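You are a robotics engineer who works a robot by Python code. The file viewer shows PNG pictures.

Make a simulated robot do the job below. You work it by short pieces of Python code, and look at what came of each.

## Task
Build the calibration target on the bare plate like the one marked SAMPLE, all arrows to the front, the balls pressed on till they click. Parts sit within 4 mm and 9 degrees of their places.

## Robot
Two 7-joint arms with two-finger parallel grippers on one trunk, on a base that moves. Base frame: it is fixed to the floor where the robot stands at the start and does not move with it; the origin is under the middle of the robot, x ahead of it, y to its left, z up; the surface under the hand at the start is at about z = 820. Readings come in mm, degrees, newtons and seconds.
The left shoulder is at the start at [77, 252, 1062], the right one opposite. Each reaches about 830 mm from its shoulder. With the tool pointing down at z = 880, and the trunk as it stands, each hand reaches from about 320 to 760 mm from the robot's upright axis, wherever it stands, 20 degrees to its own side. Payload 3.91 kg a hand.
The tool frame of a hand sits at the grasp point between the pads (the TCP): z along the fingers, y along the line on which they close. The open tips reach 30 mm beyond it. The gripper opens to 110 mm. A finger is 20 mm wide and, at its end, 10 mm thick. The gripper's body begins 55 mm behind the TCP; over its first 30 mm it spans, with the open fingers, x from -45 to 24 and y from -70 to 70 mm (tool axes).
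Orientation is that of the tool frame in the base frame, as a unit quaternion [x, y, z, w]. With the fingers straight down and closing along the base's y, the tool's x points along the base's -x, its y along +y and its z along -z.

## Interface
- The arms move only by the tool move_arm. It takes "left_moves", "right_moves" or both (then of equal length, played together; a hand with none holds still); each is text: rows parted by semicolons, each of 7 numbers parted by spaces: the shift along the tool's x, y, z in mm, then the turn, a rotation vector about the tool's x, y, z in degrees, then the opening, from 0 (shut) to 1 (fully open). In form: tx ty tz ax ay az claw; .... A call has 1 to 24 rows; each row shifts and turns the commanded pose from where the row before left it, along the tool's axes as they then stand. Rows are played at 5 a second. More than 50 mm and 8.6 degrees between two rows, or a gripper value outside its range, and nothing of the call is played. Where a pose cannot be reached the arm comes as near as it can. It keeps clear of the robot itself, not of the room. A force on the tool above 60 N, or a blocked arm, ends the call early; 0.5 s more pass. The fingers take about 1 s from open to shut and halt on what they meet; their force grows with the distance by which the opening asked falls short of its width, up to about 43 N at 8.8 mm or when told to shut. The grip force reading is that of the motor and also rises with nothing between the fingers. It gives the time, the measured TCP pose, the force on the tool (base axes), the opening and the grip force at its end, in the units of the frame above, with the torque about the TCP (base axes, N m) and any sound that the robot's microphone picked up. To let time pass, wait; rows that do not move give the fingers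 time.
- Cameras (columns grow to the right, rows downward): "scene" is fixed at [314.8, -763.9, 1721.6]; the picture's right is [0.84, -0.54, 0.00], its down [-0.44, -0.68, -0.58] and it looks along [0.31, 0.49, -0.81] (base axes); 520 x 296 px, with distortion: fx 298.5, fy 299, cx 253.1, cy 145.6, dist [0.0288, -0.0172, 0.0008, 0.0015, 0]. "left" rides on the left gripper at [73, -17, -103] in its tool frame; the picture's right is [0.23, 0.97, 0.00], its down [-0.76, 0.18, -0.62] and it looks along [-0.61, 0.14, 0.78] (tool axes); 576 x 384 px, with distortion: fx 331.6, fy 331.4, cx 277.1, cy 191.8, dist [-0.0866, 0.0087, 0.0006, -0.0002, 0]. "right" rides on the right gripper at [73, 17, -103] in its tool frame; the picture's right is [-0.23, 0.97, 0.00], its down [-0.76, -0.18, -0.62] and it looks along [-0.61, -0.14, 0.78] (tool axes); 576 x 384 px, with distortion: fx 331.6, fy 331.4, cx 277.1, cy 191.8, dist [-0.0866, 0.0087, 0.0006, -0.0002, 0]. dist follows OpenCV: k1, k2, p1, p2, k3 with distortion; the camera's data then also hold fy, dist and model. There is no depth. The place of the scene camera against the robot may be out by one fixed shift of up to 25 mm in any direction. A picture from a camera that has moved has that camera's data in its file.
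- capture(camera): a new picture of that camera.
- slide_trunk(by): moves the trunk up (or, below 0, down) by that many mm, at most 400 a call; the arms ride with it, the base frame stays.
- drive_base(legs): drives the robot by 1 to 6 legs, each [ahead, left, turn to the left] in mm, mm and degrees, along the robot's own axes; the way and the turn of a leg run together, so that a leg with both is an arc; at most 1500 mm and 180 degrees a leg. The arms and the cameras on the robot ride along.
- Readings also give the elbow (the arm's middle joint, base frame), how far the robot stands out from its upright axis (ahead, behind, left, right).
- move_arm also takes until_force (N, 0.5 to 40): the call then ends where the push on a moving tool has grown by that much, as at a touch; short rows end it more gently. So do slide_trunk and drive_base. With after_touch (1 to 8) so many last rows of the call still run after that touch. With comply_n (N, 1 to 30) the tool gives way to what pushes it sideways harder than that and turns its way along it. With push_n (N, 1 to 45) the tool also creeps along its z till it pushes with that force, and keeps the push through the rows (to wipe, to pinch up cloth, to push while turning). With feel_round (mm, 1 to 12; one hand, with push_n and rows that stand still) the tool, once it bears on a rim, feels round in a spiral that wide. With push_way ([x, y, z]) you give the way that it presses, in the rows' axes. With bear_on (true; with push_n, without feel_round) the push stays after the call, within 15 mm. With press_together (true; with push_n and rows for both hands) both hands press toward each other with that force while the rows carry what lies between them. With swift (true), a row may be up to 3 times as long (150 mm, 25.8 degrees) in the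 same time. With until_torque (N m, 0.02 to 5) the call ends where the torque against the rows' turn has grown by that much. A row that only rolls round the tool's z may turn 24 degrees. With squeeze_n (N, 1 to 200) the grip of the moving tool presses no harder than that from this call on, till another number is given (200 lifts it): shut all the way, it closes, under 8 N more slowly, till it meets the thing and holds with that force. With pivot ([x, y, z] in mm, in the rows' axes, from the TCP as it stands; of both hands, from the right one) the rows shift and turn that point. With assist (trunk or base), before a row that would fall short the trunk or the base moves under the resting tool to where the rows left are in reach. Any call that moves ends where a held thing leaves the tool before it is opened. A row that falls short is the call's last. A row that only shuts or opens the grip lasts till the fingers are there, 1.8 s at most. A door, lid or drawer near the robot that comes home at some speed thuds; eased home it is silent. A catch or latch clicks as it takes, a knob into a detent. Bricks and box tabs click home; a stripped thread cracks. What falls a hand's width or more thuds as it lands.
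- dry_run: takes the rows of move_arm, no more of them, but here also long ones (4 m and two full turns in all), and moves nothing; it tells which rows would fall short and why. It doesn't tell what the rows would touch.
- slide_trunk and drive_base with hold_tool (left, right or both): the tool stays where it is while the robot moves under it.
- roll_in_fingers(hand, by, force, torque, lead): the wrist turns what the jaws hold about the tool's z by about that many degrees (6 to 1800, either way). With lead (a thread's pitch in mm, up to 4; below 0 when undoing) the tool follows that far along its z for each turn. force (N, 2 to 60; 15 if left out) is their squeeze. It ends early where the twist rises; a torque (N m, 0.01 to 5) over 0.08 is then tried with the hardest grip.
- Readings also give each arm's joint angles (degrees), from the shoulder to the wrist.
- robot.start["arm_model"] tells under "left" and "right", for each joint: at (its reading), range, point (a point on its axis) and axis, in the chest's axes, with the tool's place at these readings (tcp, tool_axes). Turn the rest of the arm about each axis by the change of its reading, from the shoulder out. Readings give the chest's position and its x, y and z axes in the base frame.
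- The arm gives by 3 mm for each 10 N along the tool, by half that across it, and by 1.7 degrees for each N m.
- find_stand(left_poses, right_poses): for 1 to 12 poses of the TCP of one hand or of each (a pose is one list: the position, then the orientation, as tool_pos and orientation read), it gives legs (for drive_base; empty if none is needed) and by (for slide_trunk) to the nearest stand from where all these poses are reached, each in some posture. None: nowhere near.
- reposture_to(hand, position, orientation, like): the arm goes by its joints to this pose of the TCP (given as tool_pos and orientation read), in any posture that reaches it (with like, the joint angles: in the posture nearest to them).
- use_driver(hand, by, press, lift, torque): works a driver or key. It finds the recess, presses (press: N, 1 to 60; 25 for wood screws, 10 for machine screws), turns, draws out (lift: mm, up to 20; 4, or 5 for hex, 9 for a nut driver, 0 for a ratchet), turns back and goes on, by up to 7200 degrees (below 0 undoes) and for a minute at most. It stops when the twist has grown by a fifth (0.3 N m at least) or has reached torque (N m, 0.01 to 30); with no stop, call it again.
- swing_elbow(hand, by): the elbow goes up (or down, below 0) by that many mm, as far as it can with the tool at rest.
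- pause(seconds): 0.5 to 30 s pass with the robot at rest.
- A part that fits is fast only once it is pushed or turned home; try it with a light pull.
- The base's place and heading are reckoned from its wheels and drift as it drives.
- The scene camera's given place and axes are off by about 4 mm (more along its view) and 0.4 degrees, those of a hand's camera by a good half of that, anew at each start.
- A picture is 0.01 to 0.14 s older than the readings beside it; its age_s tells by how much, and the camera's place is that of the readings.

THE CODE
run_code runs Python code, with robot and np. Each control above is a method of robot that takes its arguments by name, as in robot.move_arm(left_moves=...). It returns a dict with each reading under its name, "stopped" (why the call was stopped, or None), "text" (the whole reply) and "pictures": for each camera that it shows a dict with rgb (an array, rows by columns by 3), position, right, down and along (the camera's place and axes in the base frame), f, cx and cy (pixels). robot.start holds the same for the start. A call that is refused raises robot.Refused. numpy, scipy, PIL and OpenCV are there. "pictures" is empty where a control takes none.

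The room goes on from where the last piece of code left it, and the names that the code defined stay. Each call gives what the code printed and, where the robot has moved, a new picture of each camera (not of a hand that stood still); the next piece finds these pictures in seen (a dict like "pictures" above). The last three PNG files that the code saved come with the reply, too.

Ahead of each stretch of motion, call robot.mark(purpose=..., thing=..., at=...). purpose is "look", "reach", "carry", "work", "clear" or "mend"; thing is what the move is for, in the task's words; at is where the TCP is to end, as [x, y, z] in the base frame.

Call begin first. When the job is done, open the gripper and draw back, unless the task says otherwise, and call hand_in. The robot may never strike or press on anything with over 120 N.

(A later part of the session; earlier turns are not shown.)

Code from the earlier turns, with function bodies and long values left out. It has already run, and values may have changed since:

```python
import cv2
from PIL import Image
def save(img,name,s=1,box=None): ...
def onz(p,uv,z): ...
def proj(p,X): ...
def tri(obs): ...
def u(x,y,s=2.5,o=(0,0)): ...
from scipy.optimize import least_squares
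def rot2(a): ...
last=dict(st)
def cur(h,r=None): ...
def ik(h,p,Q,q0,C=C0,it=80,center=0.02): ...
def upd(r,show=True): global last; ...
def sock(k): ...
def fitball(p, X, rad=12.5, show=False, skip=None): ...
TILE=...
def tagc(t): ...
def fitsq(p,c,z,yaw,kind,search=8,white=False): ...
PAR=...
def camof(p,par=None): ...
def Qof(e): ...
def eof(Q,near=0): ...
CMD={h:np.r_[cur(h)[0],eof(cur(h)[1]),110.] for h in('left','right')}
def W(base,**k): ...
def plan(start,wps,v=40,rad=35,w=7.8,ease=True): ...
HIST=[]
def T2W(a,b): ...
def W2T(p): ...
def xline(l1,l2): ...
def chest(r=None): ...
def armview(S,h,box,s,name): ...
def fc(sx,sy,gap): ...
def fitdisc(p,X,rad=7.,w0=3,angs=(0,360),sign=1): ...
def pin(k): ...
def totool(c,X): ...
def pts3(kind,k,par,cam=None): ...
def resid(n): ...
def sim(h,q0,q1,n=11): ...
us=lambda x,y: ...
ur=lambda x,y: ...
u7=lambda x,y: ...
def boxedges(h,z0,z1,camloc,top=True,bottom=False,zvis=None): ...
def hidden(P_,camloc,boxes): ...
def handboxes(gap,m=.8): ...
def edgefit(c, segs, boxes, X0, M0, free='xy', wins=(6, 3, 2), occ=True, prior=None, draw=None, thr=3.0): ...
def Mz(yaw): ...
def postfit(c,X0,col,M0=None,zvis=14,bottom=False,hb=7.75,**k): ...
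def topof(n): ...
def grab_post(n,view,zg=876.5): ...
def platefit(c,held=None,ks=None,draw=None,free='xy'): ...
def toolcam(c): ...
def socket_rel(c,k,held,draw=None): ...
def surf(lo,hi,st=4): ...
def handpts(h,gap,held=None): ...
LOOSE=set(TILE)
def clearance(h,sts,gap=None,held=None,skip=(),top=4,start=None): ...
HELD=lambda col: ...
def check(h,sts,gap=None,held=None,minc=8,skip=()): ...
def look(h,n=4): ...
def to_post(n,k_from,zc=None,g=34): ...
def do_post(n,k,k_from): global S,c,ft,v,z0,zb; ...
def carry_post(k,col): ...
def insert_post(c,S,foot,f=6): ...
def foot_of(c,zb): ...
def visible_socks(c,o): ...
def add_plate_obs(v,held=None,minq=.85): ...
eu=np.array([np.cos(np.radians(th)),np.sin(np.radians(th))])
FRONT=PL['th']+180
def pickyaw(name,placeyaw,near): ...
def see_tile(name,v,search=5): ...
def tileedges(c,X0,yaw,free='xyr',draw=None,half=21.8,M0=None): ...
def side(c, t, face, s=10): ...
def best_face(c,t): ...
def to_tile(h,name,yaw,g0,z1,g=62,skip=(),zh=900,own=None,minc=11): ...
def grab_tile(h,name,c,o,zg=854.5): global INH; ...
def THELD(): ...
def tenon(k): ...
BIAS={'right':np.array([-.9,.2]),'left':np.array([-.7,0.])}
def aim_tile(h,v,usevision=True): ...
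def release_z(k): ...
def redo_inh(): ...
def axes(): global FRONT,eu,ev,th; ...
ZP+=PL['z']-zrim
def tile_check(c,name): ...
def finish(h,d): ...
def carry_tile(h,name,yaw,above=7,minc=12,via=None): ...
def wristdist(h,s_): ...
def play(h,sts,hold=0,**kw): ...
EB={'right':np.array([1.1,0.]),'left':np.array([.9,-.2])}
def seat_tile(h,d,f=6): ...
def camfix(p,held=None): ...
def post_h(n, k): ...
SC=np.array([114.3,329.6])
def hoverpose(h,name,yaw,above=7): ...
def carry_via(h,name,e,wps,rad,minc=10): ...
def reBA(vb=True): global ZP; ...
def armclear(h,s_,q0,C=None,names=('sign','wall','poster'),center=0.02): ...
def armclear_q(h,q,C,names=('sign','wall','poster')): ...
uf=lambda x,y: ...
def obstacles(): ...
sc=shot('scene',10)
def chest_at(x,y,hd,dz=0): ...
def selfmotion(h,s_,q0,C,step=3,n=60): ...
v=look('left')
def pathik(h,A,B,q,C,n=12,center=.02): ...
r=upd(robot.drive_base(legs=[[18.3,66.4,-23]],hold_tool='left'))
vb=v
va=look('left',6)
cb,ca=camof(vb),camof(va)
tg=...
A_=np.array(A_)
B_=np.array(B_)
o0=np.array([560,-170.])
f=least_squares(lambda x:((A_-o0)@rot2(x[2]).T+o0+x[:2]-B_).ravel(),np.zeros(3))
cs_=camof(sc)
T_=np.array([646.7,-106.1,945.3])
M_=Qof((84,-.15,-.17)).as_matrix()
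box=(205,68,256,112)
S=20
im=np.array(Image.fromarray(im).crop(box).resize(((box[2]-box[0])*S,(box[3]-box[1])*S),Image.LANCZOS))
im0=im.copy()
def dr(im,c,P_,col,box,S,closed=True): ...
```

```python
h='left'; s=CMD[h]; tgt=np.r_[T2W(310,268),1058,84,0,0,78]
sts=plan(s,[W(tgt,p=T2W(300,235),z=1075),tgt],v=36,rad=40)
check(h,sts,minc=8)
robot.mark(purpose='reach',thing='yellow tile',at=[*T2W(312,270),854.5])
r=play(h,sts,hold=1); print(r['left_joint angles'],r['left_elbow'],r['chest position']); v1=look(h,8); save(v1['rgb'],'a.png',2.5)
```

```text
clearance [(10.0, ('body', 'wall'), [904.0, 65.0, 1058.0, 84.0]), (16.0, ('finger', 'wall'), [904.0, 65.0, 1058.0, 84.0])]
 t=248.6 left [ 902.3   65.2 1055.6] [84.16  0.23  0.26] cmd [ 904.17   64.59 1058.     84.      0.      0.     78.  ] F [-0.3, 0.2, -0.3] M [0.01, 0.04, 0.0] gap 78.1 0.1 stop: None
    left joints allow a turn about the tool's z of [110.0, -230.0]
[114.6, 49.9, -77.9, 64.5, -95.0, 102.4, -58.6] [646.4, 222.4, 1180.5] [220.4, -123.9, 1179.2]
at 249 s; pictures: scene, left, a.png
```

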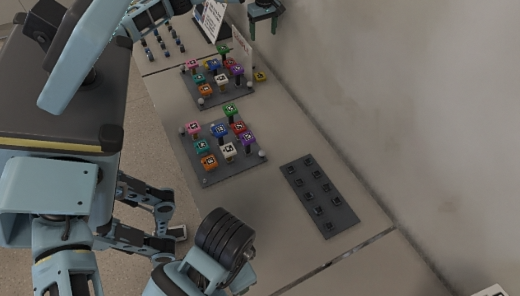

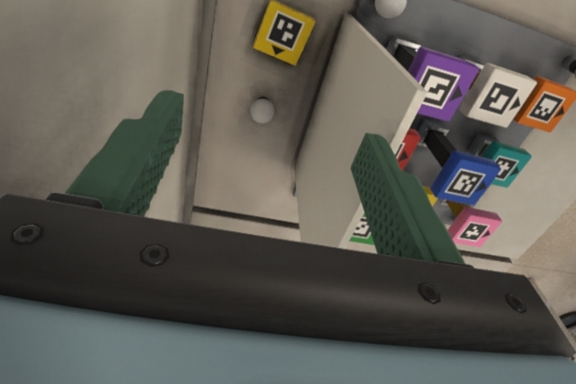

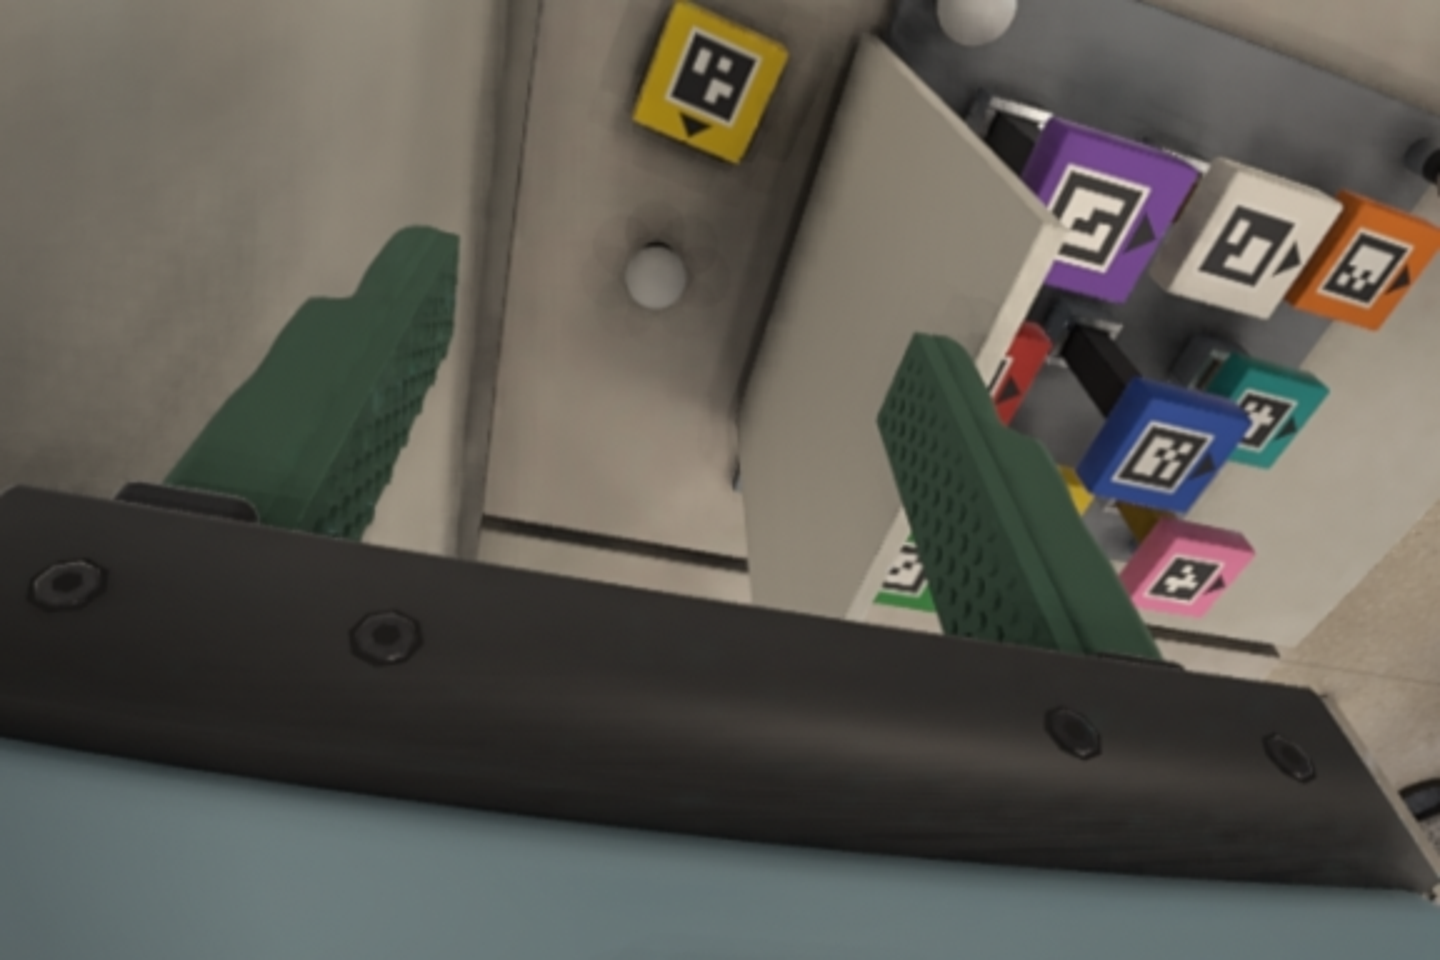

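```python
c=camof(v1); print('cam',W2T(c['position']),c['position'][2],'tcp',W2T(c['T'][0]),c['T'][0][2])
for nm,px,z in (('bot near',(864,35),820.8),('bot far',(741,425),820.8),('top back',(1045,222),1015),('top front',(1067,230),1015),('top back2',(845,618),1015),('top front2',(865,620),1015),('tbl edge',(541,5),820.8),('tbl edge',(484,510),820.8)):
    print(nm,W2T(onz(c,u(*px),z)),W2T(onz(c,u(*px),z+2))-W2T(onz(c,u(*px),z)))
c_,o=see_tile('yellow',v1); t=o['c']+4*np.array([np.cos(np.radians(o['yaw'])),np.sin(np.radians(o['yaw']))]); print('tile',W2T(t))
fb=fitball(c,np.r_[T2W(303,344),839.7]); print(fb,W2T(onz(c,fb['uv'],839.7)))
print(W2T(fitsq(c,tagc([*T2W(*(SC+[72,-72])),FRONT]),ZP+87.3+15.2,FRONT,'tag',6,False)['c'])-[4*-1,0]-(SC+[72,-72]))
save(v1['rgb'],'a.png',8,(330,0,450,120)); save(np.clip((v1['f32']-60)*2.2,0,255).astype(np.uint8),'b.png',4,(100,0,340,240))
```

```text
cam [324.7  199.07] 1156.6989966754077 tcp [309.23 268.09] 1055.5296351597501
bot near [247.07 239.51] [ 0.46 -0.24]
bot far [245.4  420.61] [ 0.47 -1.32]
top back [249.61 237.21] [ 1.06 -0.54]
top front [244.93 237.56] [ 1.13 -0.54]
top back2 [249.61 344.2 ] [ 1.06 -2.05]
top front2 [244.31 343.82] [ 1.13 -2.04]
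tbl edge [364.97 256.73] [-0.24 -0.34]
tbl edge [364.96 504.6 ] [-0.24 -1.82]
 tag yellow [ 1.12 -1.1 ] yaw 74.5 scale 0.988 q 0.99
tile [299.93 268.56]
{'uv': array([261.88, 110.63]), 'r': np.float64(12.283688094089289), 'q': np.float64(0.12212938007392538)} [303.63 344.55]
[ 9.3  -0.84]
at 249 s; pictures: a.png, b.png
```

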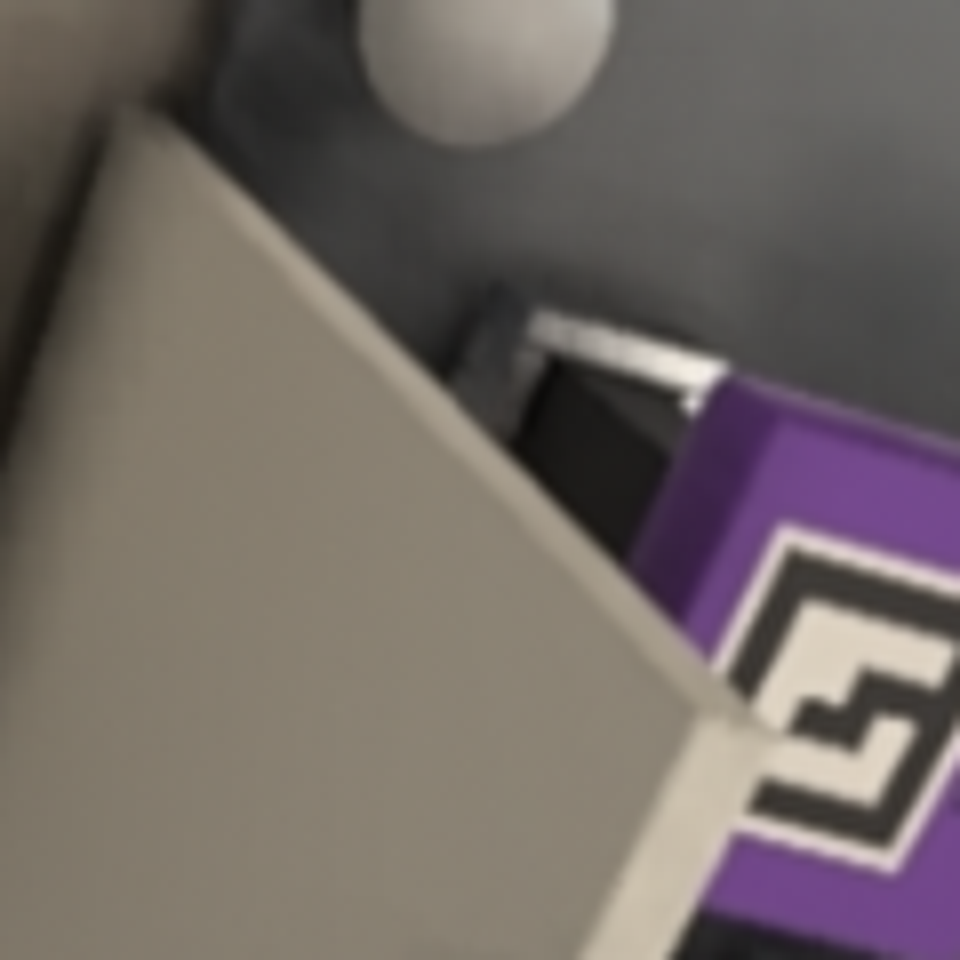

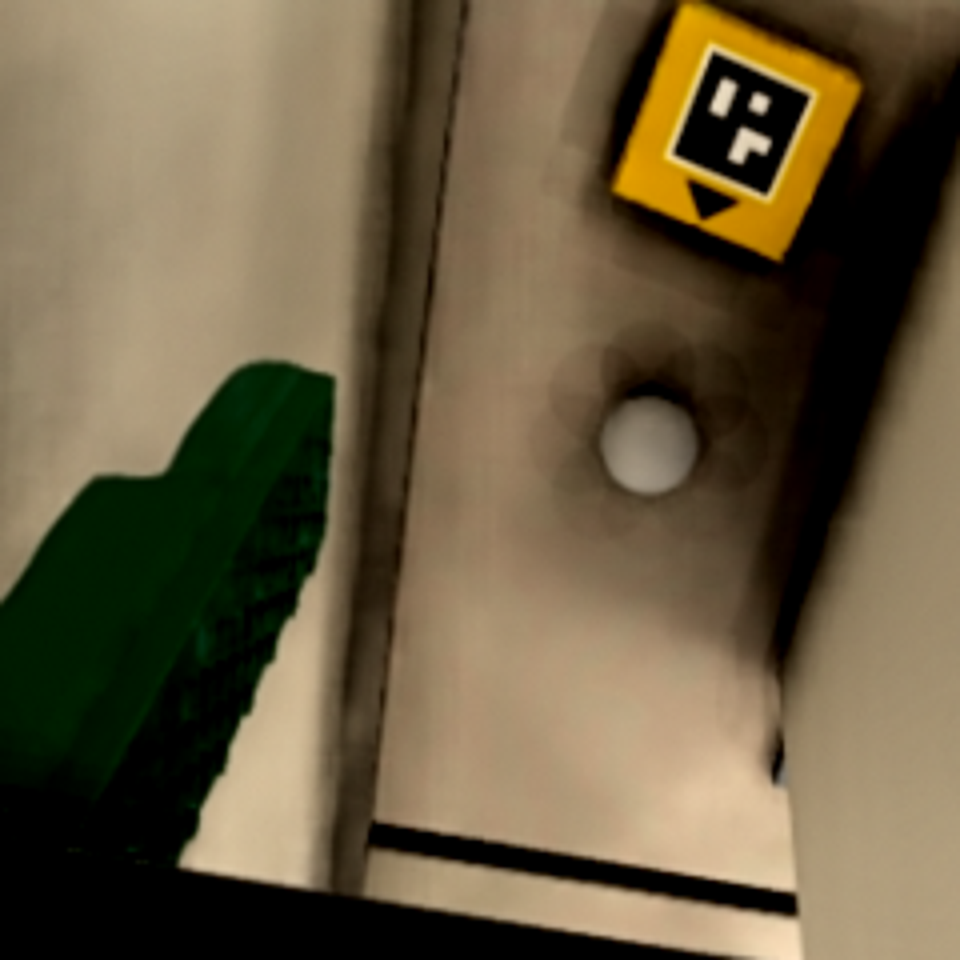

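```python
_obs2=obstacles
def obstacles():
    B=_obs2(); B['sign']=(np.array([241.5,238,820.]),np.array([247.6,421,1012.])); B['wall']=(np.array([383,-2000,0.]),np.array([500,2000,2500.]))
    if BALL_L: B['ballL']=(np.array([291,332,820.]),np.array([316.2,357,852.3]))
    return B
BALL_L=True
C=chest(); qn=np.array(last['left_joint angles']); P_tile=np.r_[T2W(312,268.6),854.5,84,0,0,78]
for q,er,el in selfmotion('left',CMD['left'],qn,C)[::5]:
    if q[2]<-75:
        q2,er2,el2=pathik('left',CMD['left'],P_tile,q,C); print(q.round(),el.round(),'->',q2.round(),el2.round(),round(er2,1),armclear_q('left',q2,C))
```

```text
[ 148.   40. -146.   64.  -52.   76.  -66.] [ 629.  194. 1303.] -> [ 125.   38. -145.   60.  -53.   56.  -67.] [ 662.  171. 1201.] 0.0 {'slope': 34, 'sign': 26, 'wall': 18, 'poster': 123}
[ 144.   44. -136.   64.  -60.   80.  -64.] [ 633.  207. 1285.] -> [ 122.   41. -136.   60.  -61.   59.  -65.] [ 660.  184. 1188.] 0.0 {'slope': 31, 'sign': 24, 'wall': 18, 'poster': 110}
[ 140.   47. -125.   64.  -67.   85.  -61.] [ 636.  216. 1265.] -> [ 118.   44. -127.   60.  -69.   63.  -63.] [ 657.  195. 1173.] 0.0 {'slope': 27, 'sign': 17, 'wall': 18, 'poster': 101}
[ 134.   49. -114.   64.  -74.   89.  -60.] [ 639.  222. 1246.] -> [ 113.   46. -117.   60.  -76.   67.  -61.] [ 654.  203. 1157.] 0.0 {'slope': 23, 'sign': 10, 'wall': 18, 'poster': 95}
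[ 128.   50. -103.   64.  -81.   93.  -59.] [ 642.  226. 1226.] -> [ 108.   47. -106.   60.  -83.   71.  -61.] [ 651.  210. 1141.] 0.0 {'slope': 19, 'sign': 4, 'wall': 19, 'poster': 92}
[122.  50. -91.  64. -87.  97. -59.] [ 644.  226. 1207.] -> [103.  48. -95.  60. -90.  75. -60.] [ 647.  214. 1123.] 0.0 {'slope': 15, 'sign': -2, 'wall': 19, 'poster': 91}
[116.  50. -80.  64. -94. 102. -59.] [ 647.  224. 1188.] -> [ 97.  48. -84.  60. -97.  79. -61.] [ 644.  215. 1105.] 0.0 {'slope': 11, 'sign': -1, 'wall': 19, 'poster': 92}
at 249 s; pictures: none, as the robot has not moved
```

```python
r=upd(robot.swing_elbow(hand='left',by=100)); t,Q=cur('left',r); print(r['stopped'],t,eof(Q,84),r['left_joint angles'],r['left_elbow'],r['chest position'])
print('cmd',CMD['left'])
if np.linalg.norm(t-CMD['left'][:3])<5 and r['left_elbow'][2]>1250:
    s=CMD['left']; e=W(P_tile,z=972)
    sts=plan(s,[W(e,z=1040),e],v=24,rad=12); check('left',sts,minc=1)
    r=play('left',sts,hold=1); print(r['left_joint angles'],r['left_elbow'],r['chest position']); v2=look('left',8); save(v2['rgb'],'a.png',2.5)
    C=chest(); q2,er2,el2=pathik('left',CMD['left'],P_tile,np.array(r['left_joint angles']),C); print(q2.round(),armclear_q('left',q2,C))
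```

```text
None [ 903.5   64.2 1055.8] [84.16  0.15  0.17] [144.3, 43.2, -136.6, 64.2, -59.3, 80.0, -63.7] [635.6, 202.7, 1284.9] [220.3, -123.8, 1179.6]
cmd [ 904.17   64.59 1058.     84.      0.      0.     78.  ]
 clearance [(8.4, ('finger', 'sign'), [906.0, 65.0, 972.0, 84.0]), (9.0, ('body', 'wall'), [906.0, 65.0, 972.0, 84.0])]
 t=252.4 left [904.9  64.3 969.6] [84.16  0.23  0.26] cmd [906.22  64.98 972.    84.     0.     0.    78.  ] F [0.2, 0.7, -0.9] M [0.0, -0.04, -0.03] gap 78.1 0.1 stop: None
    left joints allow a turn about the tool's z of [110.0, -230.0]
[129.5, 48.0, -122.3, 66.0, -71.6, 76.8, -59.9] [644.7, 222.5, 1221.3] [219.1, -124.5, 1177.1]
[ 116.   45. -123.   60.  -71.   65.  -62.] {'slope': 25, 'sign': 14, 'wall': 18, 'poster': 100}
at 252 s; pictures: scene, left, a.png
```

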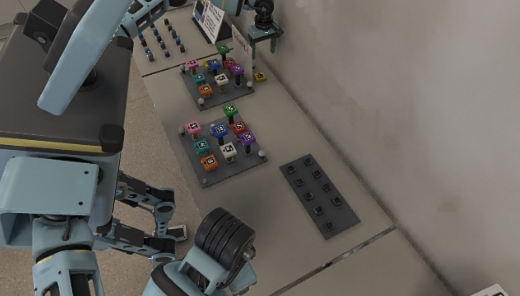

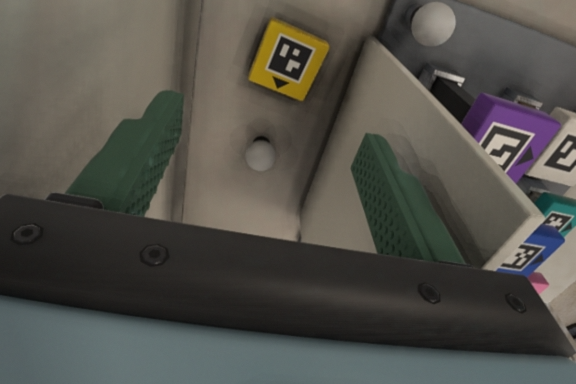

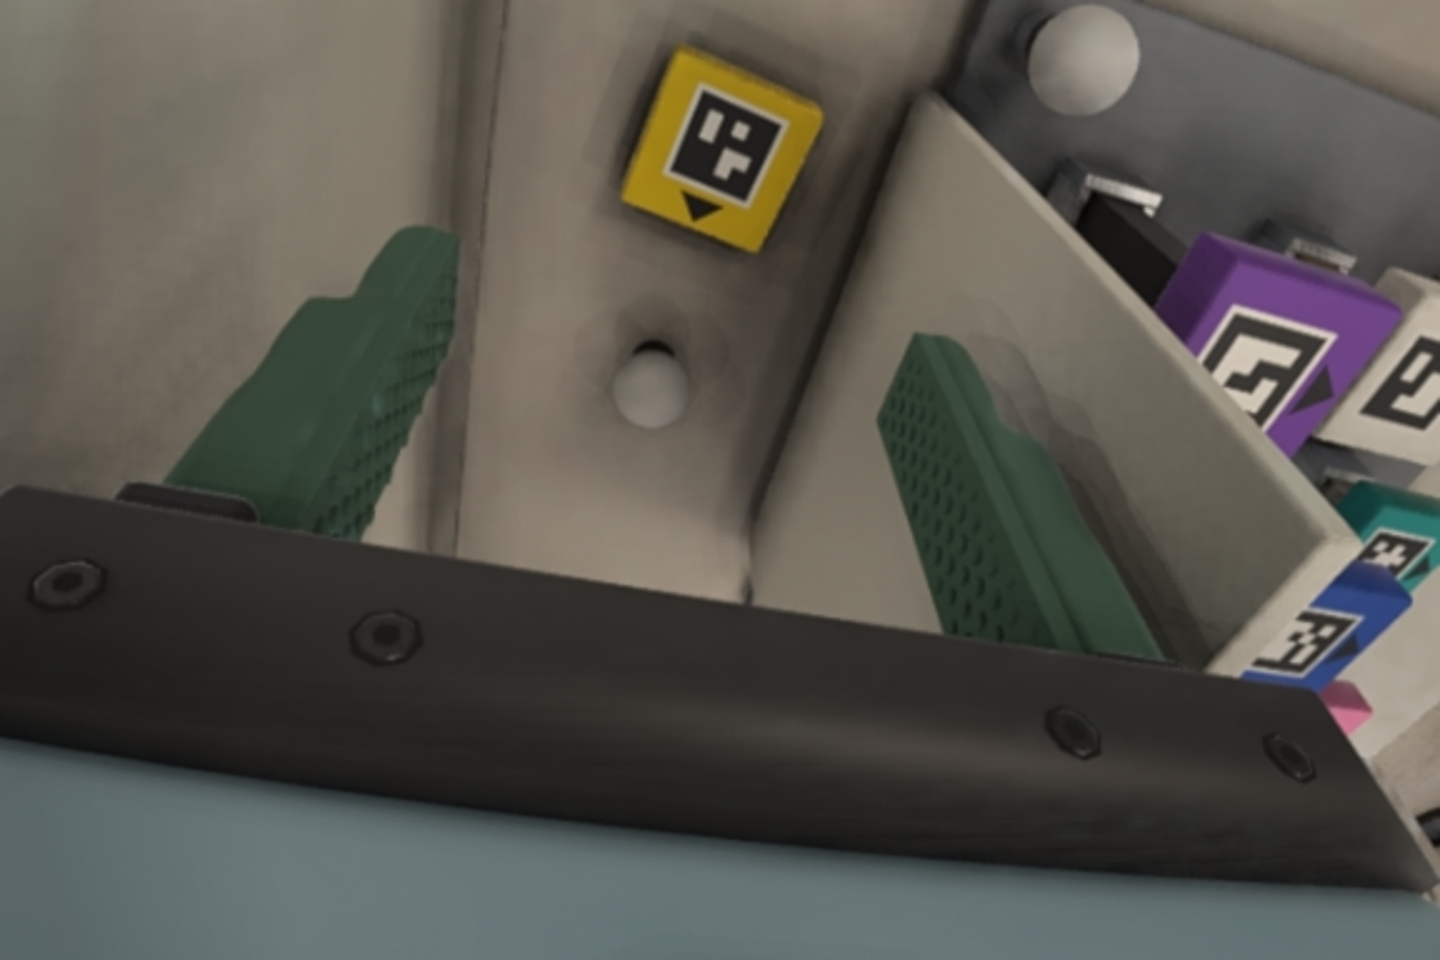

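```python
c1,c2=camof(v1),camof(v2)
for a_,b_ in (((1045,222),(1328,537)),((1067,230),(1364,546)),((864,35),(921,96))):
    X,res=tri([(c1,u(*a_)),(c2,u(*b_))]); print(W2T(X),X[2],res)
print(W2T(onz(c2,u(1205,669),1011)),W2T(onz(c2,u(921,96),820.8)),W2T(onz(c2,u(753,530),820.8)),'tcp',W2T(c2['T'][0]))
c_,o=see_tile('yellow',v2); t=o['c']+4*np.array([np.cos(np.radians(o['yaw'])),np.sin(np.radians(o['yaw']))]); print('tile',W2T(t))
fb2=fitball(c2,np.r_[T2W(303,344),839.7]); print(fb2,W2T(onz(c2,fb2['uv'],839.7))); X,res=tri([(c1,fb['uv']),(c2,fb2['uv'])]); print(W2T(X),X[2])
for x in [x for x in HIST if x[0]=='left'][-22:]: print(x[1][:4].round(),x[4],bool(x[6]))
```

```text
[246.84 238.41] 1009.9245395150672 [array([ 0.3, -0.3]), array([-0.7,  0.4])]
[242.14 238.51] 1010.3186917205087 [array([ 0.6, -0.6]), array([-1.2,  0.8])]
[249.   238.63] 828.9481680358203 [array([-0.1,  0.1]), array([ 0.1, -0.1])]
[248.33 259.37] [246.47 240.08] [248.3 412.3] tcp [310.35 267.65]
 tag yellow [ 1.17 -2.01] yaw 74.3 scale 0.985 q 0.99
tile [300.08 267.66]
{'uv': array([260.09, 155.33]), 'r': np.float64(12.385478310942313), 'q': np.float64(0.09880878296729989)} [303.82 343.64]
[303.28 347.05] 834.2689127391119
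[ 709. -285.  862.   -6.] [123.5, -12.4, -94.6, 52.6, -86.2, 87.0, -121.2] False
[465. -48. 912.  -6.] [132.2, 36.8, -90.9, 141.3, -80.9, 87.1, -81.7] False
[470. -46. 881.  -6.] [128.2, 37.2, -94.3, 141.5, -87.5, 86.1, -81.9] True
[ 535.  170. 1000.   20.] [137.7, 75.0, -82.0, 126.8, -72.1, 105.6, -105.2] False
[532. 259. 854.  33.] [119.0, 89.8, -89.8, 125.3, -91.5, 87.5, -111.4] False
[ 639. -177.  938.   84.] [132.8, 12.6, -91.0, 93.1, -79.8, 90.6, -15.6] False
[ 640. -178.  922.   84.] [131.3, 12.4, -91.9, 93.4, -81.4, 89.3, -15.4] True
[849. -54. 900.  87.] [125.9, 3.7, -93.0, 33.1, -85.4, 91.7, -63.3] False
[850. -55. 854.  88.] [121.9, 3.7, -93.9, 33.3, -86.7, 87.6, -62.6] False
[ 560. -241.  938.   -6.] [130.0, 3.2, -86.4, 99.2, -81.7, 92.4, -89.4] False
[ 560. -241.  924.   -6.] [128.6, 3.1, -87.7, 99.3, -83.4, 91.3, -89.4] True
[562. 175. 900.  -2.] [119.4, 75.4, -82.7, 126.4, -87.8, 94.0, -130.8] False
[562. 176. 856.  -1.] [113.9, 75.6, -85.1, 126.4, -93.5, 88.6, -130.6] False
[ 568. -170.  960.   84.] [136.4, 15.3, -89.2, 107.9, -75.8, 90.1, -3.0] False
[ 569. -170.  946.   84.] [135.0, 15.2, -90.2, 108.1, -77.5, 89.3, -2.9] True
[539.  45. 900. 207.] [140.1, 55.0, -104.5, 133.5, -82.4, 83.2, 103.5] False
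[539.  45. 855. 207.] [136.0, 54.6, -108.8, 133.7, -89.4, 79.1, 104.4] False
[ 647. -105.  961.   84.] [134.9, 23.6, -90.3, 99.3, -77.9, 92.6, -20.0] False
[ 648. -106.  945.   84.] [133.6, 23.5, -91.0, 99.5, -79.3, 91.6, -19.9] True
[ 648. -106.  969.   84.] [135.4, 23.3, -89.4, 98.1, -77.4, 93.8, -20.6] False
[ 904.   65. 1058.   84.] [114.6, 49.9, -77.9, 64.5, -95.0, 102.4, -58.6] False
[906.  65. 972.  84.] [129.5, 48.0, -122.3, 66.0, -71.6, 76.8, -59.9] False
at 252 s; pictures: none, as the robot has not moved
```

```python
_obs3=obstacles
def obstacles():
    B=_obs3(); B['sign']=(np.array([242,238,820.]),np.array([247.3,421,1011.])); return B
P_tile=np.r_[T2W(313.5,268.3),855.5,84,0,0,82]
s=CMD['left']; e=W(P_tile,z=934)
r=play('left',[W(P_tile,z=966),W(P_tile,z=950),e],until_force=5); print(r['left_joint angles'],r['left_elbow'],r['chest position'],W2T(r['left_tool_pos']))
C=chest(); q2,er2,el2=pathik('left',CMD['left'],P_tile,np.array(r['left_joint angles']),C); print(q2.round(),armclear_q('left',q2,C))
```

```text
t=254.4 left [906.5  64.9 931.7] [84.16  0.23  0.26] cmd [907.68  64.53 934.    84.     0.     0.    82.  ] F [-0.1, -0.6, 0.5] M [0.01, -0.02, -0.01] gap 81.8 0.0 stop: None
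    left joints allow a turn about the tool's z of [110.0, -230.0]
[125.0, 47.3, -122.0, 64.6, -72.2, 73.0, -60.4] [646.4, 211.7, 1202.5] [219.1, -124.5, 1177.0] [312.28 268.55]
[ 116.   45. -122.   59.  -72.   65.  -63.] {'slope': 25, 'sign': 15, 'wall': 17, 'poster': 101}
at 254 s; pictures: scene, left
```

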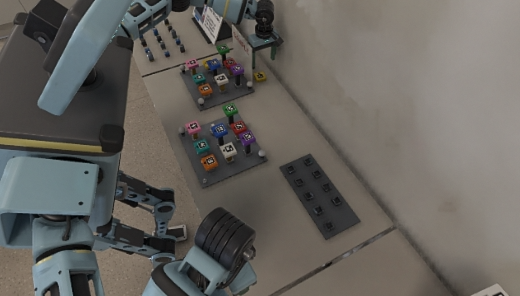

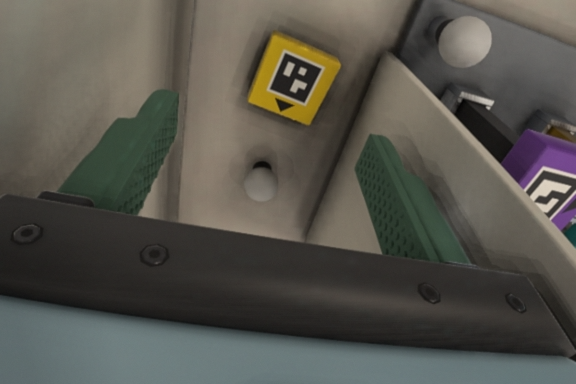

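```python
v3=look('left'); c_,o=see_tile('yellow',v3); t=o['c']+4*np.array([np.cos(np.radians(o['yaw'])),np.sin(np.radians(o['yaw']))]); print('tile',W2T(t),'in tool',totool(c_,np.r_[t,835.9]))
e=W(P_tile,z=856.5,p=T2W(313.2,268.0))
r=play('left',plan(CMD['left'],[W(e,z=872)],v=20)); r=play('left',[W(e,z=864),e],until_force=5); print(r['left_joint angles'],r['left_elbow'],armclear_q('left',np.array(r['left_joint angles']),chest()))
if not r['stopped']:
    r=play('left',[W(e,g=66),W(e,g=54),W(e,g=44),W(e,g=0)]); v=look('left'); save(v['rgb'],'a.png',2)
```

```text
tag yellow [ 1.17 -0.46] yaw 74.3 scale 0.988 q 0.99
tile [299.92 269.21] in tool [-0.17 11.76 96.26]
 t=255.7 left [906.3  63.3 871.4] [84.16  0.23  0.26] cmd [907.36  64.26 872.    84.     0.     0.    82.  ] F [-0.9, 0.0, -0.5] M [-0.02, 0.03, 0.03] gap 81.8 0.1 stop: None
    left joints allow a turn about the tool's z of [110.0, -240.0]
 t=256.8 left [906.   65.1 854.9] [84.16  0.23  0.26] cmd [907.36  64.26 856.5   84.     0.     0.    82.  ] F [0.2, -1.2, 0.3] M [-0.01, -0.02, -0.04] gap 81.8 0.1 stop: None
    left joints allow a turn about the tool's z of [110.0, -240.0]
[115.5, 45.0, -121.1, 59.9, -72.8, 65.8, -61.9] [655.7, 201.2, 1161.1] {'slope': 24, 'sign': 14, 'wall': 19, 'poster': 99}
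 t=258.8 left [905.9  65.1 854.7] [84.16  0.23  0.26] cmd [907.36  64.26 856.5   84.     0.     0.     0.  ] F [-0.5, 0.0, -0.4] M [-0.02, 0.03, 0.0] gap 42.9 41.4 stop: None
    left_mean force [0.03, -0.23, -0.01]
    right_mean force [-0.24, -0.13, -0.17]
    left joints allow a turn about the tool's z of [110.0, -240.0]
at 259 s; pictures: scene, left, a.png
```

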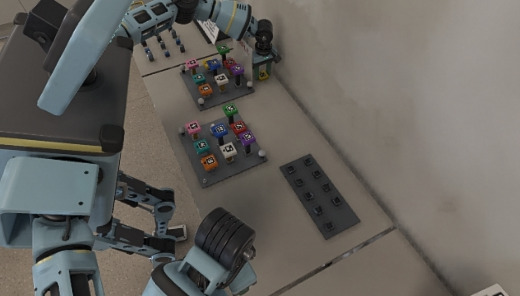

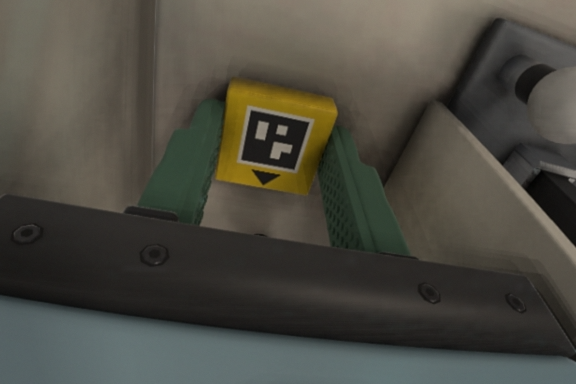

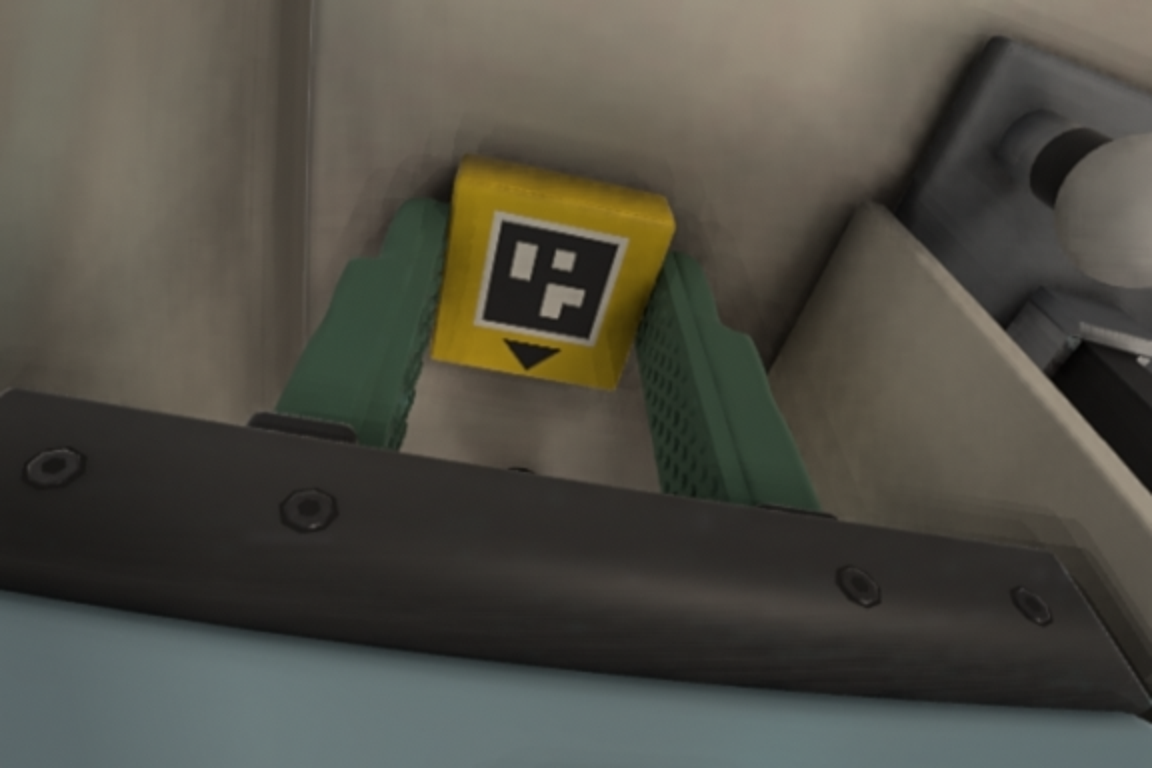

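```python
c=camof(v); g0=c['T'][0][:2]; o2=fitsq(c,tagc([*g0,84]),PAR['g'][0],84,'tag',5,False)
t2=np.r_[o2['c']+4*np.array([np.cos(np.radians(o2['yaw'])),np.sin(np.radians(o2['yaw']))]),PAR['g'][0]]
INH=dict(p=totool(c,t2),M=c['T'][1].T@Mz(o2['yaw']),uv=o2['uv'],view=v,name='yellow'); LOOSE.discard('yellow')
print('in hand',INH['p'],'yaw',o2['yaw'],o2['scale'],o2['q'],'BIAS',BIAS,'EB',EB)
h='left'; k='ML'; s=CMD[h]; T=tenon(k); yaw=174
rel=np.degrees(np.arctan2(*((Qof((yaw,0,0)).as_matrix()@INH['M'])[1::-1,0]))); yaw+=(FRONT-rel+180)%360-180; print('place yaw',yaw)
off=Qof((yaw,0,0)).apply(INH['p']+[0,0,14.9]); P_=T-off+np.r_[BIAS[h],7]; e=W(s,p=P_,yaw=yaw); print(e)
wps=[W(s,z=905,p=T2W(313.2,262)),W(s,z=975,p=T2W(313,175)),W(s,z=985,p=T2W(270,130),yaw=94),W(e,z=985,yaw=yaw-3),W(e,dz=8)]
sts=plan(s,wps,rad=[25,30,30,30],w=8.3,v=42)+[W(e,dz=2.5),e]; print(len(sts))
print(clearance(h,sts,44,THELD(),top=8,skip=('postML',)))
q=np.array(last['left_joint angles']); C=chest()
for x in sts:
    q,er,el=ik(h,x[:3],Qof(x[3:6]),q,C,it=8,center=0); print(np.r_[W2T(x),x[2:4]].round(),q.round(),round(er,1),armclear_q(h,q,C),round(wristdist(h,x)))
```

```text
in hand [-2.64  0.   19.38] yaw 84.22701945606853 0.9919711182001721 0.964065155006311 BIAS {'right': array([-0.9,  0.2]), 'left': array([-0.7,  0. ])} EB {'right': array([1.1, 0. ]), 'left': array([0.6, 0.2])}
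place yaw 173.84331140137078
[577.33 -98.25 914.27 173.84   0.     0.     0.  ]
20
[(3.8, ('body', 'sign'), [904.0, 36.0, 921.0, 84.0]), (7.8, ('body', 'wall'), [907.0, 60.0, 880.0, 84.0]), (9.8, ('finger', 'tileMM'), [577.0, -98.0, 936.0, 173.0]), (17.3, ('held', 'tileBL'), [594.0, -96.0, 979.0, 166.0]), (24.4, ('finger', 'postMM'), [577.0, -98.0, 922.0, 174.0]), (25.6, ('finger', 'tileBL'), [594.0, -96.0, 979.0, 166.0]), (26.0, ('held', 'tileFL'), [577.0, -98.0, 936.0, 173.0]), (26.4, ('held', 'tileMM'), [578.0, -98.0, 956.0, 172.0])]
[313. 266. 870.  84.] [ 117.   45. -121.   61.  -73.   67.  -62.] 0.0 {'slope': 23, 'sign': 24, 'wall': 17, 'poster': 98} 583
[313. 259. 900.  84.] [ 121.   46. -121.   63.  -73.   70.  -60.] 0.0 {'slope': 20, 'sign': 46, 'wall': 17, 'poster': 97} 578
[313. 232. 929.  84.] [ 124.   44. -120.   64.  -73.   73.  -57.] 0.0 {'slope': 17, 'sign': 69, 'wall': 17, 'poster': 106} 575
[313. 201. 954.  84.] [ 126.   41. -120.   64.  -72.   75.  -54.] 0.0 {'slope': 15, 'sign': 89, 'wall': 17, 'poster': 121} 574
[304. 169. 975.  86.] [ 128.   38. -119.   66.  -71.   77.  -48.] 0.0 {'slope': 13, 'sign': 108, 'wall': 25, 'poster': 136} 568
[278. 140. 983.  92.] [ 131.   38. -120.   74.  -71.   76.  -34.] 0.0 {'slope': 14, 'sign': 120, 'wall': 51, 'poster': 144} 547
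[248. 126. 985. 100.] [ 133.   40. -121.   83.  -72.   75.  -20.] 0.0 {'slope': 15, 'sign': 130, 'wall': 81, 'poster': 145} 521
[220. 119. 985. 108.] [ 135.   41. -122.   90.  -73.   73.   -7.] 0.0 {'slope': 17, 'sign': 139, 'wall': 110, 'poster': 144} 495
[193. 113. 985. 116.] [ 137.   42. -123.   97.  -74.   72.    6.] 0.0 {'slope': 18, 'sign': 149, 'wall': 139, 'poster': 145} 470
[165. 107. 985. 124.] [ 139.   43. -124.  103.  -74.   71.   19.] 0.0 {'slope': 19, 'sign': 160, 'wall': 168, 'poster': 147} 446
[137. 101. 985. 132.] [ 141.   43. -125.  109.  -75.   70.   32.] 0.0 {'slope': 20, 'sign': 173, 'wall': 198, 'poster': 152} 421
[110.  95. 985. 140.] [ 143.   43. -126.  114.  -76.   68.   45.] 0.0 {'slope': 22, 'sign': 186, 'wall': 221, 'poster': 159} 398
[ 82.  89. 985. 148.] [ 144.   42. -127.  120.  -76.   67.   58.] 0.0 {'slope': 23, 'sign': 201, 'wall': 241, 'poster': 168} 374
[ 54.  83. 985. 156.] [ 146.   41. -127.  124.  -77.   66.   72.] 0.0 {'slope': 24, 'sign': 217, 'wall': 261, 'poster': 178} 352
[ 27.  77. 985. 164.] [ 147.   39. -127.  129.  -78.   64.   85.] 0.0 {'slope': 26, 'sign': 233, 'wall': 279, 'poster': 191} 331
[  3.  72. 966. 171.] [ 146.   37. -128.  132.  -81.   61.   99.] 0.0 {'slope': 29, 'sign': 237, 'wall': 279, 'poster': 203} 314
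[  2.  72. 936. 173.] [ 142.   35. -131.  132.  -87.   58.  104.] 0.0 {'slope': 32, 'sign': 220, 'wall': 270, 'poster': 203} 315
[  2.  72. 922. 174.] [ 140.   34. -132.  132.  -89.   57.  106.] 0.0 {'slope': 33, 'sign': 212, 'wall': 266, 'poster': 203} 318
[  2.  72. 917. 174.] [ 139.   34. -132.  131.  -90.   56.  106.] 0.0 {'slope': 34, 'sign': 209, 'wall': 265, 'poster': 204} 319
[  2.  72. 914. 174.] [ 139.   34. -132.  131.  -91.   56.  107.] 0.0 {'slope': 34, 'sign': 207, 'wall': 264, 'poster': 204} 319
at 259 s; pictures: none, as the robot has not moved
```

```python
wps=[W(s,z=900,p=T2W(315,262)),W(s,z=972,p=T2W(315,175)),W(s,z=985,p=T2W(270,130),yaw=94),W(e,z=985,yaw=yaw-3),W(e,dz=8)]
sts=plan(s,wps,rad=[25,30,30,30],w=8.3,v=33)+[W(e,dz=2.5),e]; print(len(sts))
check(h,sts,44,THELD(),3,('postML',))
robot.mark(purpose='carry',thing='yellow tile',at=list(P_-[0,0,15]))
r=play(h,sts,hold=1); print(r['left_joint angles'],r['chest position'])
v=look(h); d=aim_tile(h,v); tile_check(camof(v),'blue'); tile_check(camof(v),'pink')
```

```text
22
 clearance [(4.3, ('body', 'sign'), [908.0, 63.0, 867.0, 84.0]), (6.0, ('body', 'wall'), [904.0, 16.0, 935.0, 84.0])]
 t=263.6 left [575.1 -97.9 914.2] [173.93   0.35  -0.1 ] cmd [577.33 -98.25 914.27 173.84   0.     0.     0.  ] F [-0.4, 0.5, -0.8] M [-0.01, -0.02, 0.0] gap 42.9 41.4 stop: None
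    left joints allow a turn about the tool's z of [280.0, -60.0]
[133.3, 37.2, -127.0, 131.4, -93.3, 61.3, 106.9] [218.9, -123.8, 1181.0]
 tile moved in hand by [0.1  0.01] scale 0.991 q 0.76
 plate fit (array([ 1.29, -1.1 ,  0.35]), 190, np.float64(0.81))
 offset to tenon [ 2.04 -0.06 -6.75]
 placed blue off [ 1.54 -1.4 ] yaw off -0.1 scale 0.990 q 0.98
 placed pink off [ 6.91 -4.79] yaw off -4.9 scale 1.100 q 0.26
at 264 s; pictures: scene, left, b.png
```

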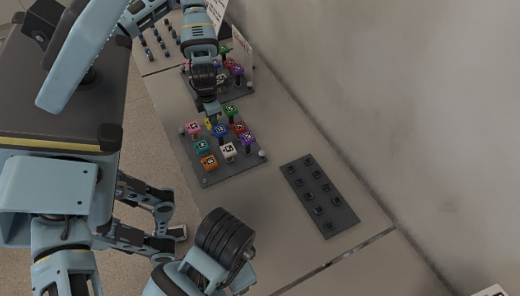

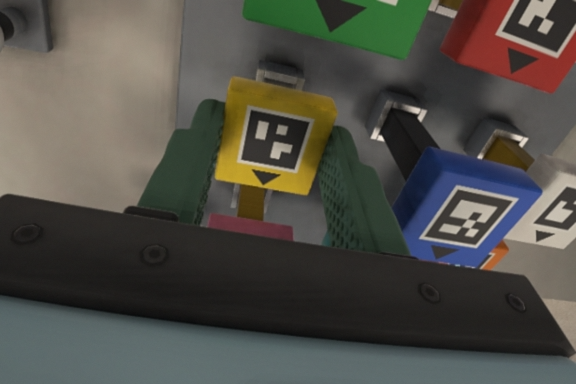

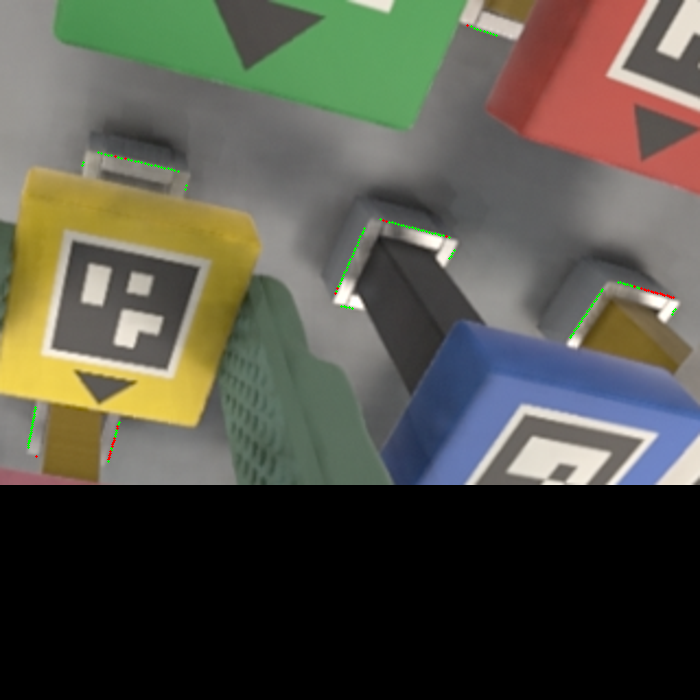

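```python
EB['left']=np.array([-1.2,0.2]); d2=d+np.array([1.1,-1.0,0.3]); print(camof(v)['T'][0]-CMD['left'][:3])
v=finish('left',d2)
```

```text
[-1.13 -0.01 -0.27]
 lag [-1.13 -0.01] shift [ 3.17 -1.16]
 t=265.8 left [579.1 -99.6 899.3] [173.93   0.35  -0.1 ] cmd [580.5  -99.41 899.3  173.84   0.     0.     0.  ] F [-0.2, 1.1, 1.2] M [0.05, 0.08, 0.02] gap 42.9 41.3 stop: stopped in row 8 (left hand): the force on the tool changed by as much as was asked; the commanded pose now lies on the row's line, as far along as the tool got
    left joints allow a turn about the tool's z of [280.0, -60.0]
 depth on tenon 8.5
 tile top [ 576.8  -100.12  879.53] height error -0.5
at 266 s; pictures: scene, left
```

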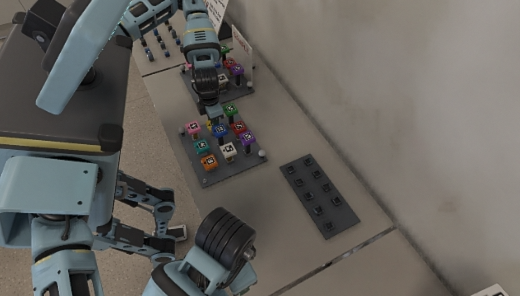

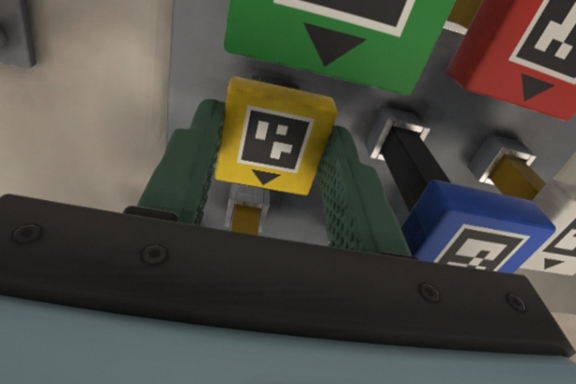

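```python
def handpts(h,gap,held=None):
    g=gap/2; s=-1 if h=='left' else 1; out={}
    out['finger']=np.vstack([surf((-10,min(k*g,k*(g+t)),z0),(11,max(k*g,k*(g+t)),z1),3) for k in(1,-1) for t,z0,z1 in((10.5,8,30),(17,-55,8))])
    out['body']=np.vstack([surf((-30,-58.5,-102),(26,58.5,-55),5),surf((-45,-25,-130),(24,25,-60),5),surf((-40,-40,-230),(40,40,-120),6)])
    out['camera']=surf((55,17*s-20,-135),(102,17*s+20,-88),5)
    if held is not None: out['held']=surf(*held,3)
    return out
h='left'; s=CMD[h]; op=W(s,g=52); RL=5.5
BL_=np.r_[T2W(303.7,344.3),839.7]; G=np.r_[BL_-Qof((84,0,RL)).apply([0,0,21.5])+np.r_[1.3*eu,1.6],84,0,RL,44]; print(G,W2T(G))
hv=W(G,z=897)
wps=[W(op,z=982),W(op,z=982,p=T2W(270,130),yaw=94,g=46),W(hv,z=965,p=T2W(313.5,172),roll=1),W(hv,z=935,p=T2W(313.5,235),roll=1.5),W(hv,z=912,p=T2W(308.5,338),roll=5),hv]
sts=plan(op,wps,rad=[22,30,30,30,14],w=8.3,v=36); print(len(sts))
print(clearance(h,sts,top=8,skip=('postML','tileML'),start=op))
q=np.array(last['left_joint angles']); C=chest()
for x in sts+[G]:
    q,er,el=ik(h,x[:3],Qof(x[3:6]),q,C,it=8,center=0); print(np.r_[W2T(x),x[2:6]].round(),q.round(),round(er,1),armclear_q(h,q,C),round(wristdist(h,x)))
```

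```text
[909.21 140.78 862.7   84.     0.     5.5   44.  ] [307.06 344.3 ]
21
[(5.1, ('finger', 'tileMM'), [581.0, -99.0, 937.0, 174.0]), (6.8, ('body', 'sign'), [909.0, 141.0, 897.0, 84.0]), (7.5, ('body', 'wall'), [909.0, 111.0, 917.0, 84.0]), (16.1, ('finger', 'ballL'), [909.0, 141.0, 897.0, 84.0]), (19.6, ('finger', 'postMM'), [581.0, -99.0, 929.0, 174.0]), (20.2, ('finger', 'sign'), [909.0, 141.0, 897.0, 84.0]), (23.0, ('finger', 'tileBL'), [626.0, -94.0, 982.0, 160.0]), (26.0, ('camera', 'wall'), [910.0, 135.0, 907.0, 84.0])]
[  5.  71. 911. 174.   0.   0.] [ 130.   39. -123.  131.  -95.   64.  106.] 0.0 {'slope': 26, 'sign': 193, 'wall': 257, 'poster': 186} 323
[  5.  71. 937. 174.   0.   0.] [ 133.   40. -122.  132.  -90.   66.  105.] 0.0 {'slope': 24, 'sign': 207, 'wall': 262, 'poster': 184} 318
[  7.  72. 971. 173.   0.   0.] [ 137.   41. -119.  132.  -84.   69.  102.] 0.0 {'slope': 21, 'sign': 225, 'wall': 270, 'poster': 182} 317
[ 32.  77. 982. 166.   0.   0.] [ 138.   43. -118.  128.  -82.   71.   88.] 0.0 {'slope': 19, 'sign': 218, 'wall': 271, 'poster': 171} 335
[ 59.  83. 982. 158.   0.   0.] [ 137.   44. -118.  124.  -81.   72.   75.] 0.0 {'slope': 18, 'sign': 204, 'wall': 254, 'poster': 160} 355
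[ 85.  89. 982. 150.   0.   0.] [ 136.   45. -118.  119.  -81.   72.   62.] 0.0 {'slope': 18, 'sign': 189, 'wall': 236, 'poster': 151} 376
[111.  95. 982. 142.   0.   0.] [ 136.   45. -118.  114.  -80.   73.   49.] 0.0 {'slope': 17, 'sign': 175, 'wall': 218, 'poster': 144} 398
[138. 101. 982. 134.   0.   0.] [ 134.   45. -118.  109.  -79.   74.   36.] 0.0 {'slope': 16, 'sign': 163, 'wall': 198, 'poster': 139} 421
[164. 106. 982. 126.   0.   0.] [ 133.   45. -117.  103.  -79.   75.   23.] 0.0 {'slope': 15, 'sign': 151, 'wall': 170, 'poster': 135} 444
[190. 112. 982. 118.   0.   0.] [ 132.   44. -116.   98.  -78.   76.   10.] 0.0 {'slope': 14, 'sign': 140, 'wall': 142, 'poster': 133} 467
[217. 118. 982. 110.   0.   0.] [ 130.   43. -116.   91.  -77.   76.   -3.] 0.0 {'slope': 14, 'sign': 132, 'wall': 114, 'poster': 133} 491
[243. 124. 982. 102.   0.   0.] [ 129.   41. -115.   84.  -77.   77.  -16.] 0.0 {'slope': 13, 'sign': 124, 'wall': 87, 'poster': 135} 515
[271. 135. 979.  94.   0.   0.] [ 127.   40. -114.   76.  -76.   78.  -30.] 0.0 {'slope': 12, 'sign': 115, 'wall': 58, 'poster': 137} 541
[297. 156. 971.  88.   0.   1.] [ 124.   39. -113.   68.  -75.   79.  -43.] 0.0 {'slope': 11, 'sign': 102, 'wall': 30, 'poster': 135} 564
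[312. 184. 959.  84.   0.   1.] [ 122.   40. -113.   63.  -75.   79.  -52.] 0.0 {'slope': 12, 'sign': 89, 'wall': 14, 'poster': 126} 577
[313. 215. 944.  84.   0.   1.] [ 121.   43. -114.   63.  -75.   78.  -56.] 0.0 {'slope': 13, 'sign': 76, 'wall': 12, 'poster': 111} 578
[313. 248. 933.  84.   0.   2.] [ 120.   46. -114.   62.  -75.   78.  -59.] 0.0 {'slope': 14, 'sign': 67, 'wall': 11, 'poster': 98} 580
[311. 281. 925.  84.   0.   3.] [ 119.   48. -114.   60.  -75.   78.  -63.] 0.0 {'slope': 15, 'sign': 60, 'wall': 10, 'poster': 88} 584
[310. 315. 917.  84.   0.   4.] [ 118.   50. -114.   58.  -74.   79.  -68.] 0.0 {'slope': 15, 'sign': 53, 'wall': 9, 'poster': 77} 590
[308. 338. 907.  84.   0.   5.] [ 117.   51. -114.   55.  -74.   79.  -72.] 0.0 {'slope': 16, 'sign': 45, 'wall': 9, 'poster': 69} 595
[307. 344. 897.  84.   0.   6.] [ 115.   51. -114.   54.  -73.   78.  -73.] 0.0 {'slope': 17, 'sign': 37, 'wall': 8, 'poster': 68} 598
[307. 344. 863.  84.   0.   6.] [ 111.   49. -114.   51.  -72.   75.  -74.] 0.0 {'slope': 21, 'sign': 13, 'wall': 8, 'poster': 73} 604
at 266 s; pictures: none, as the robot has not moved
```

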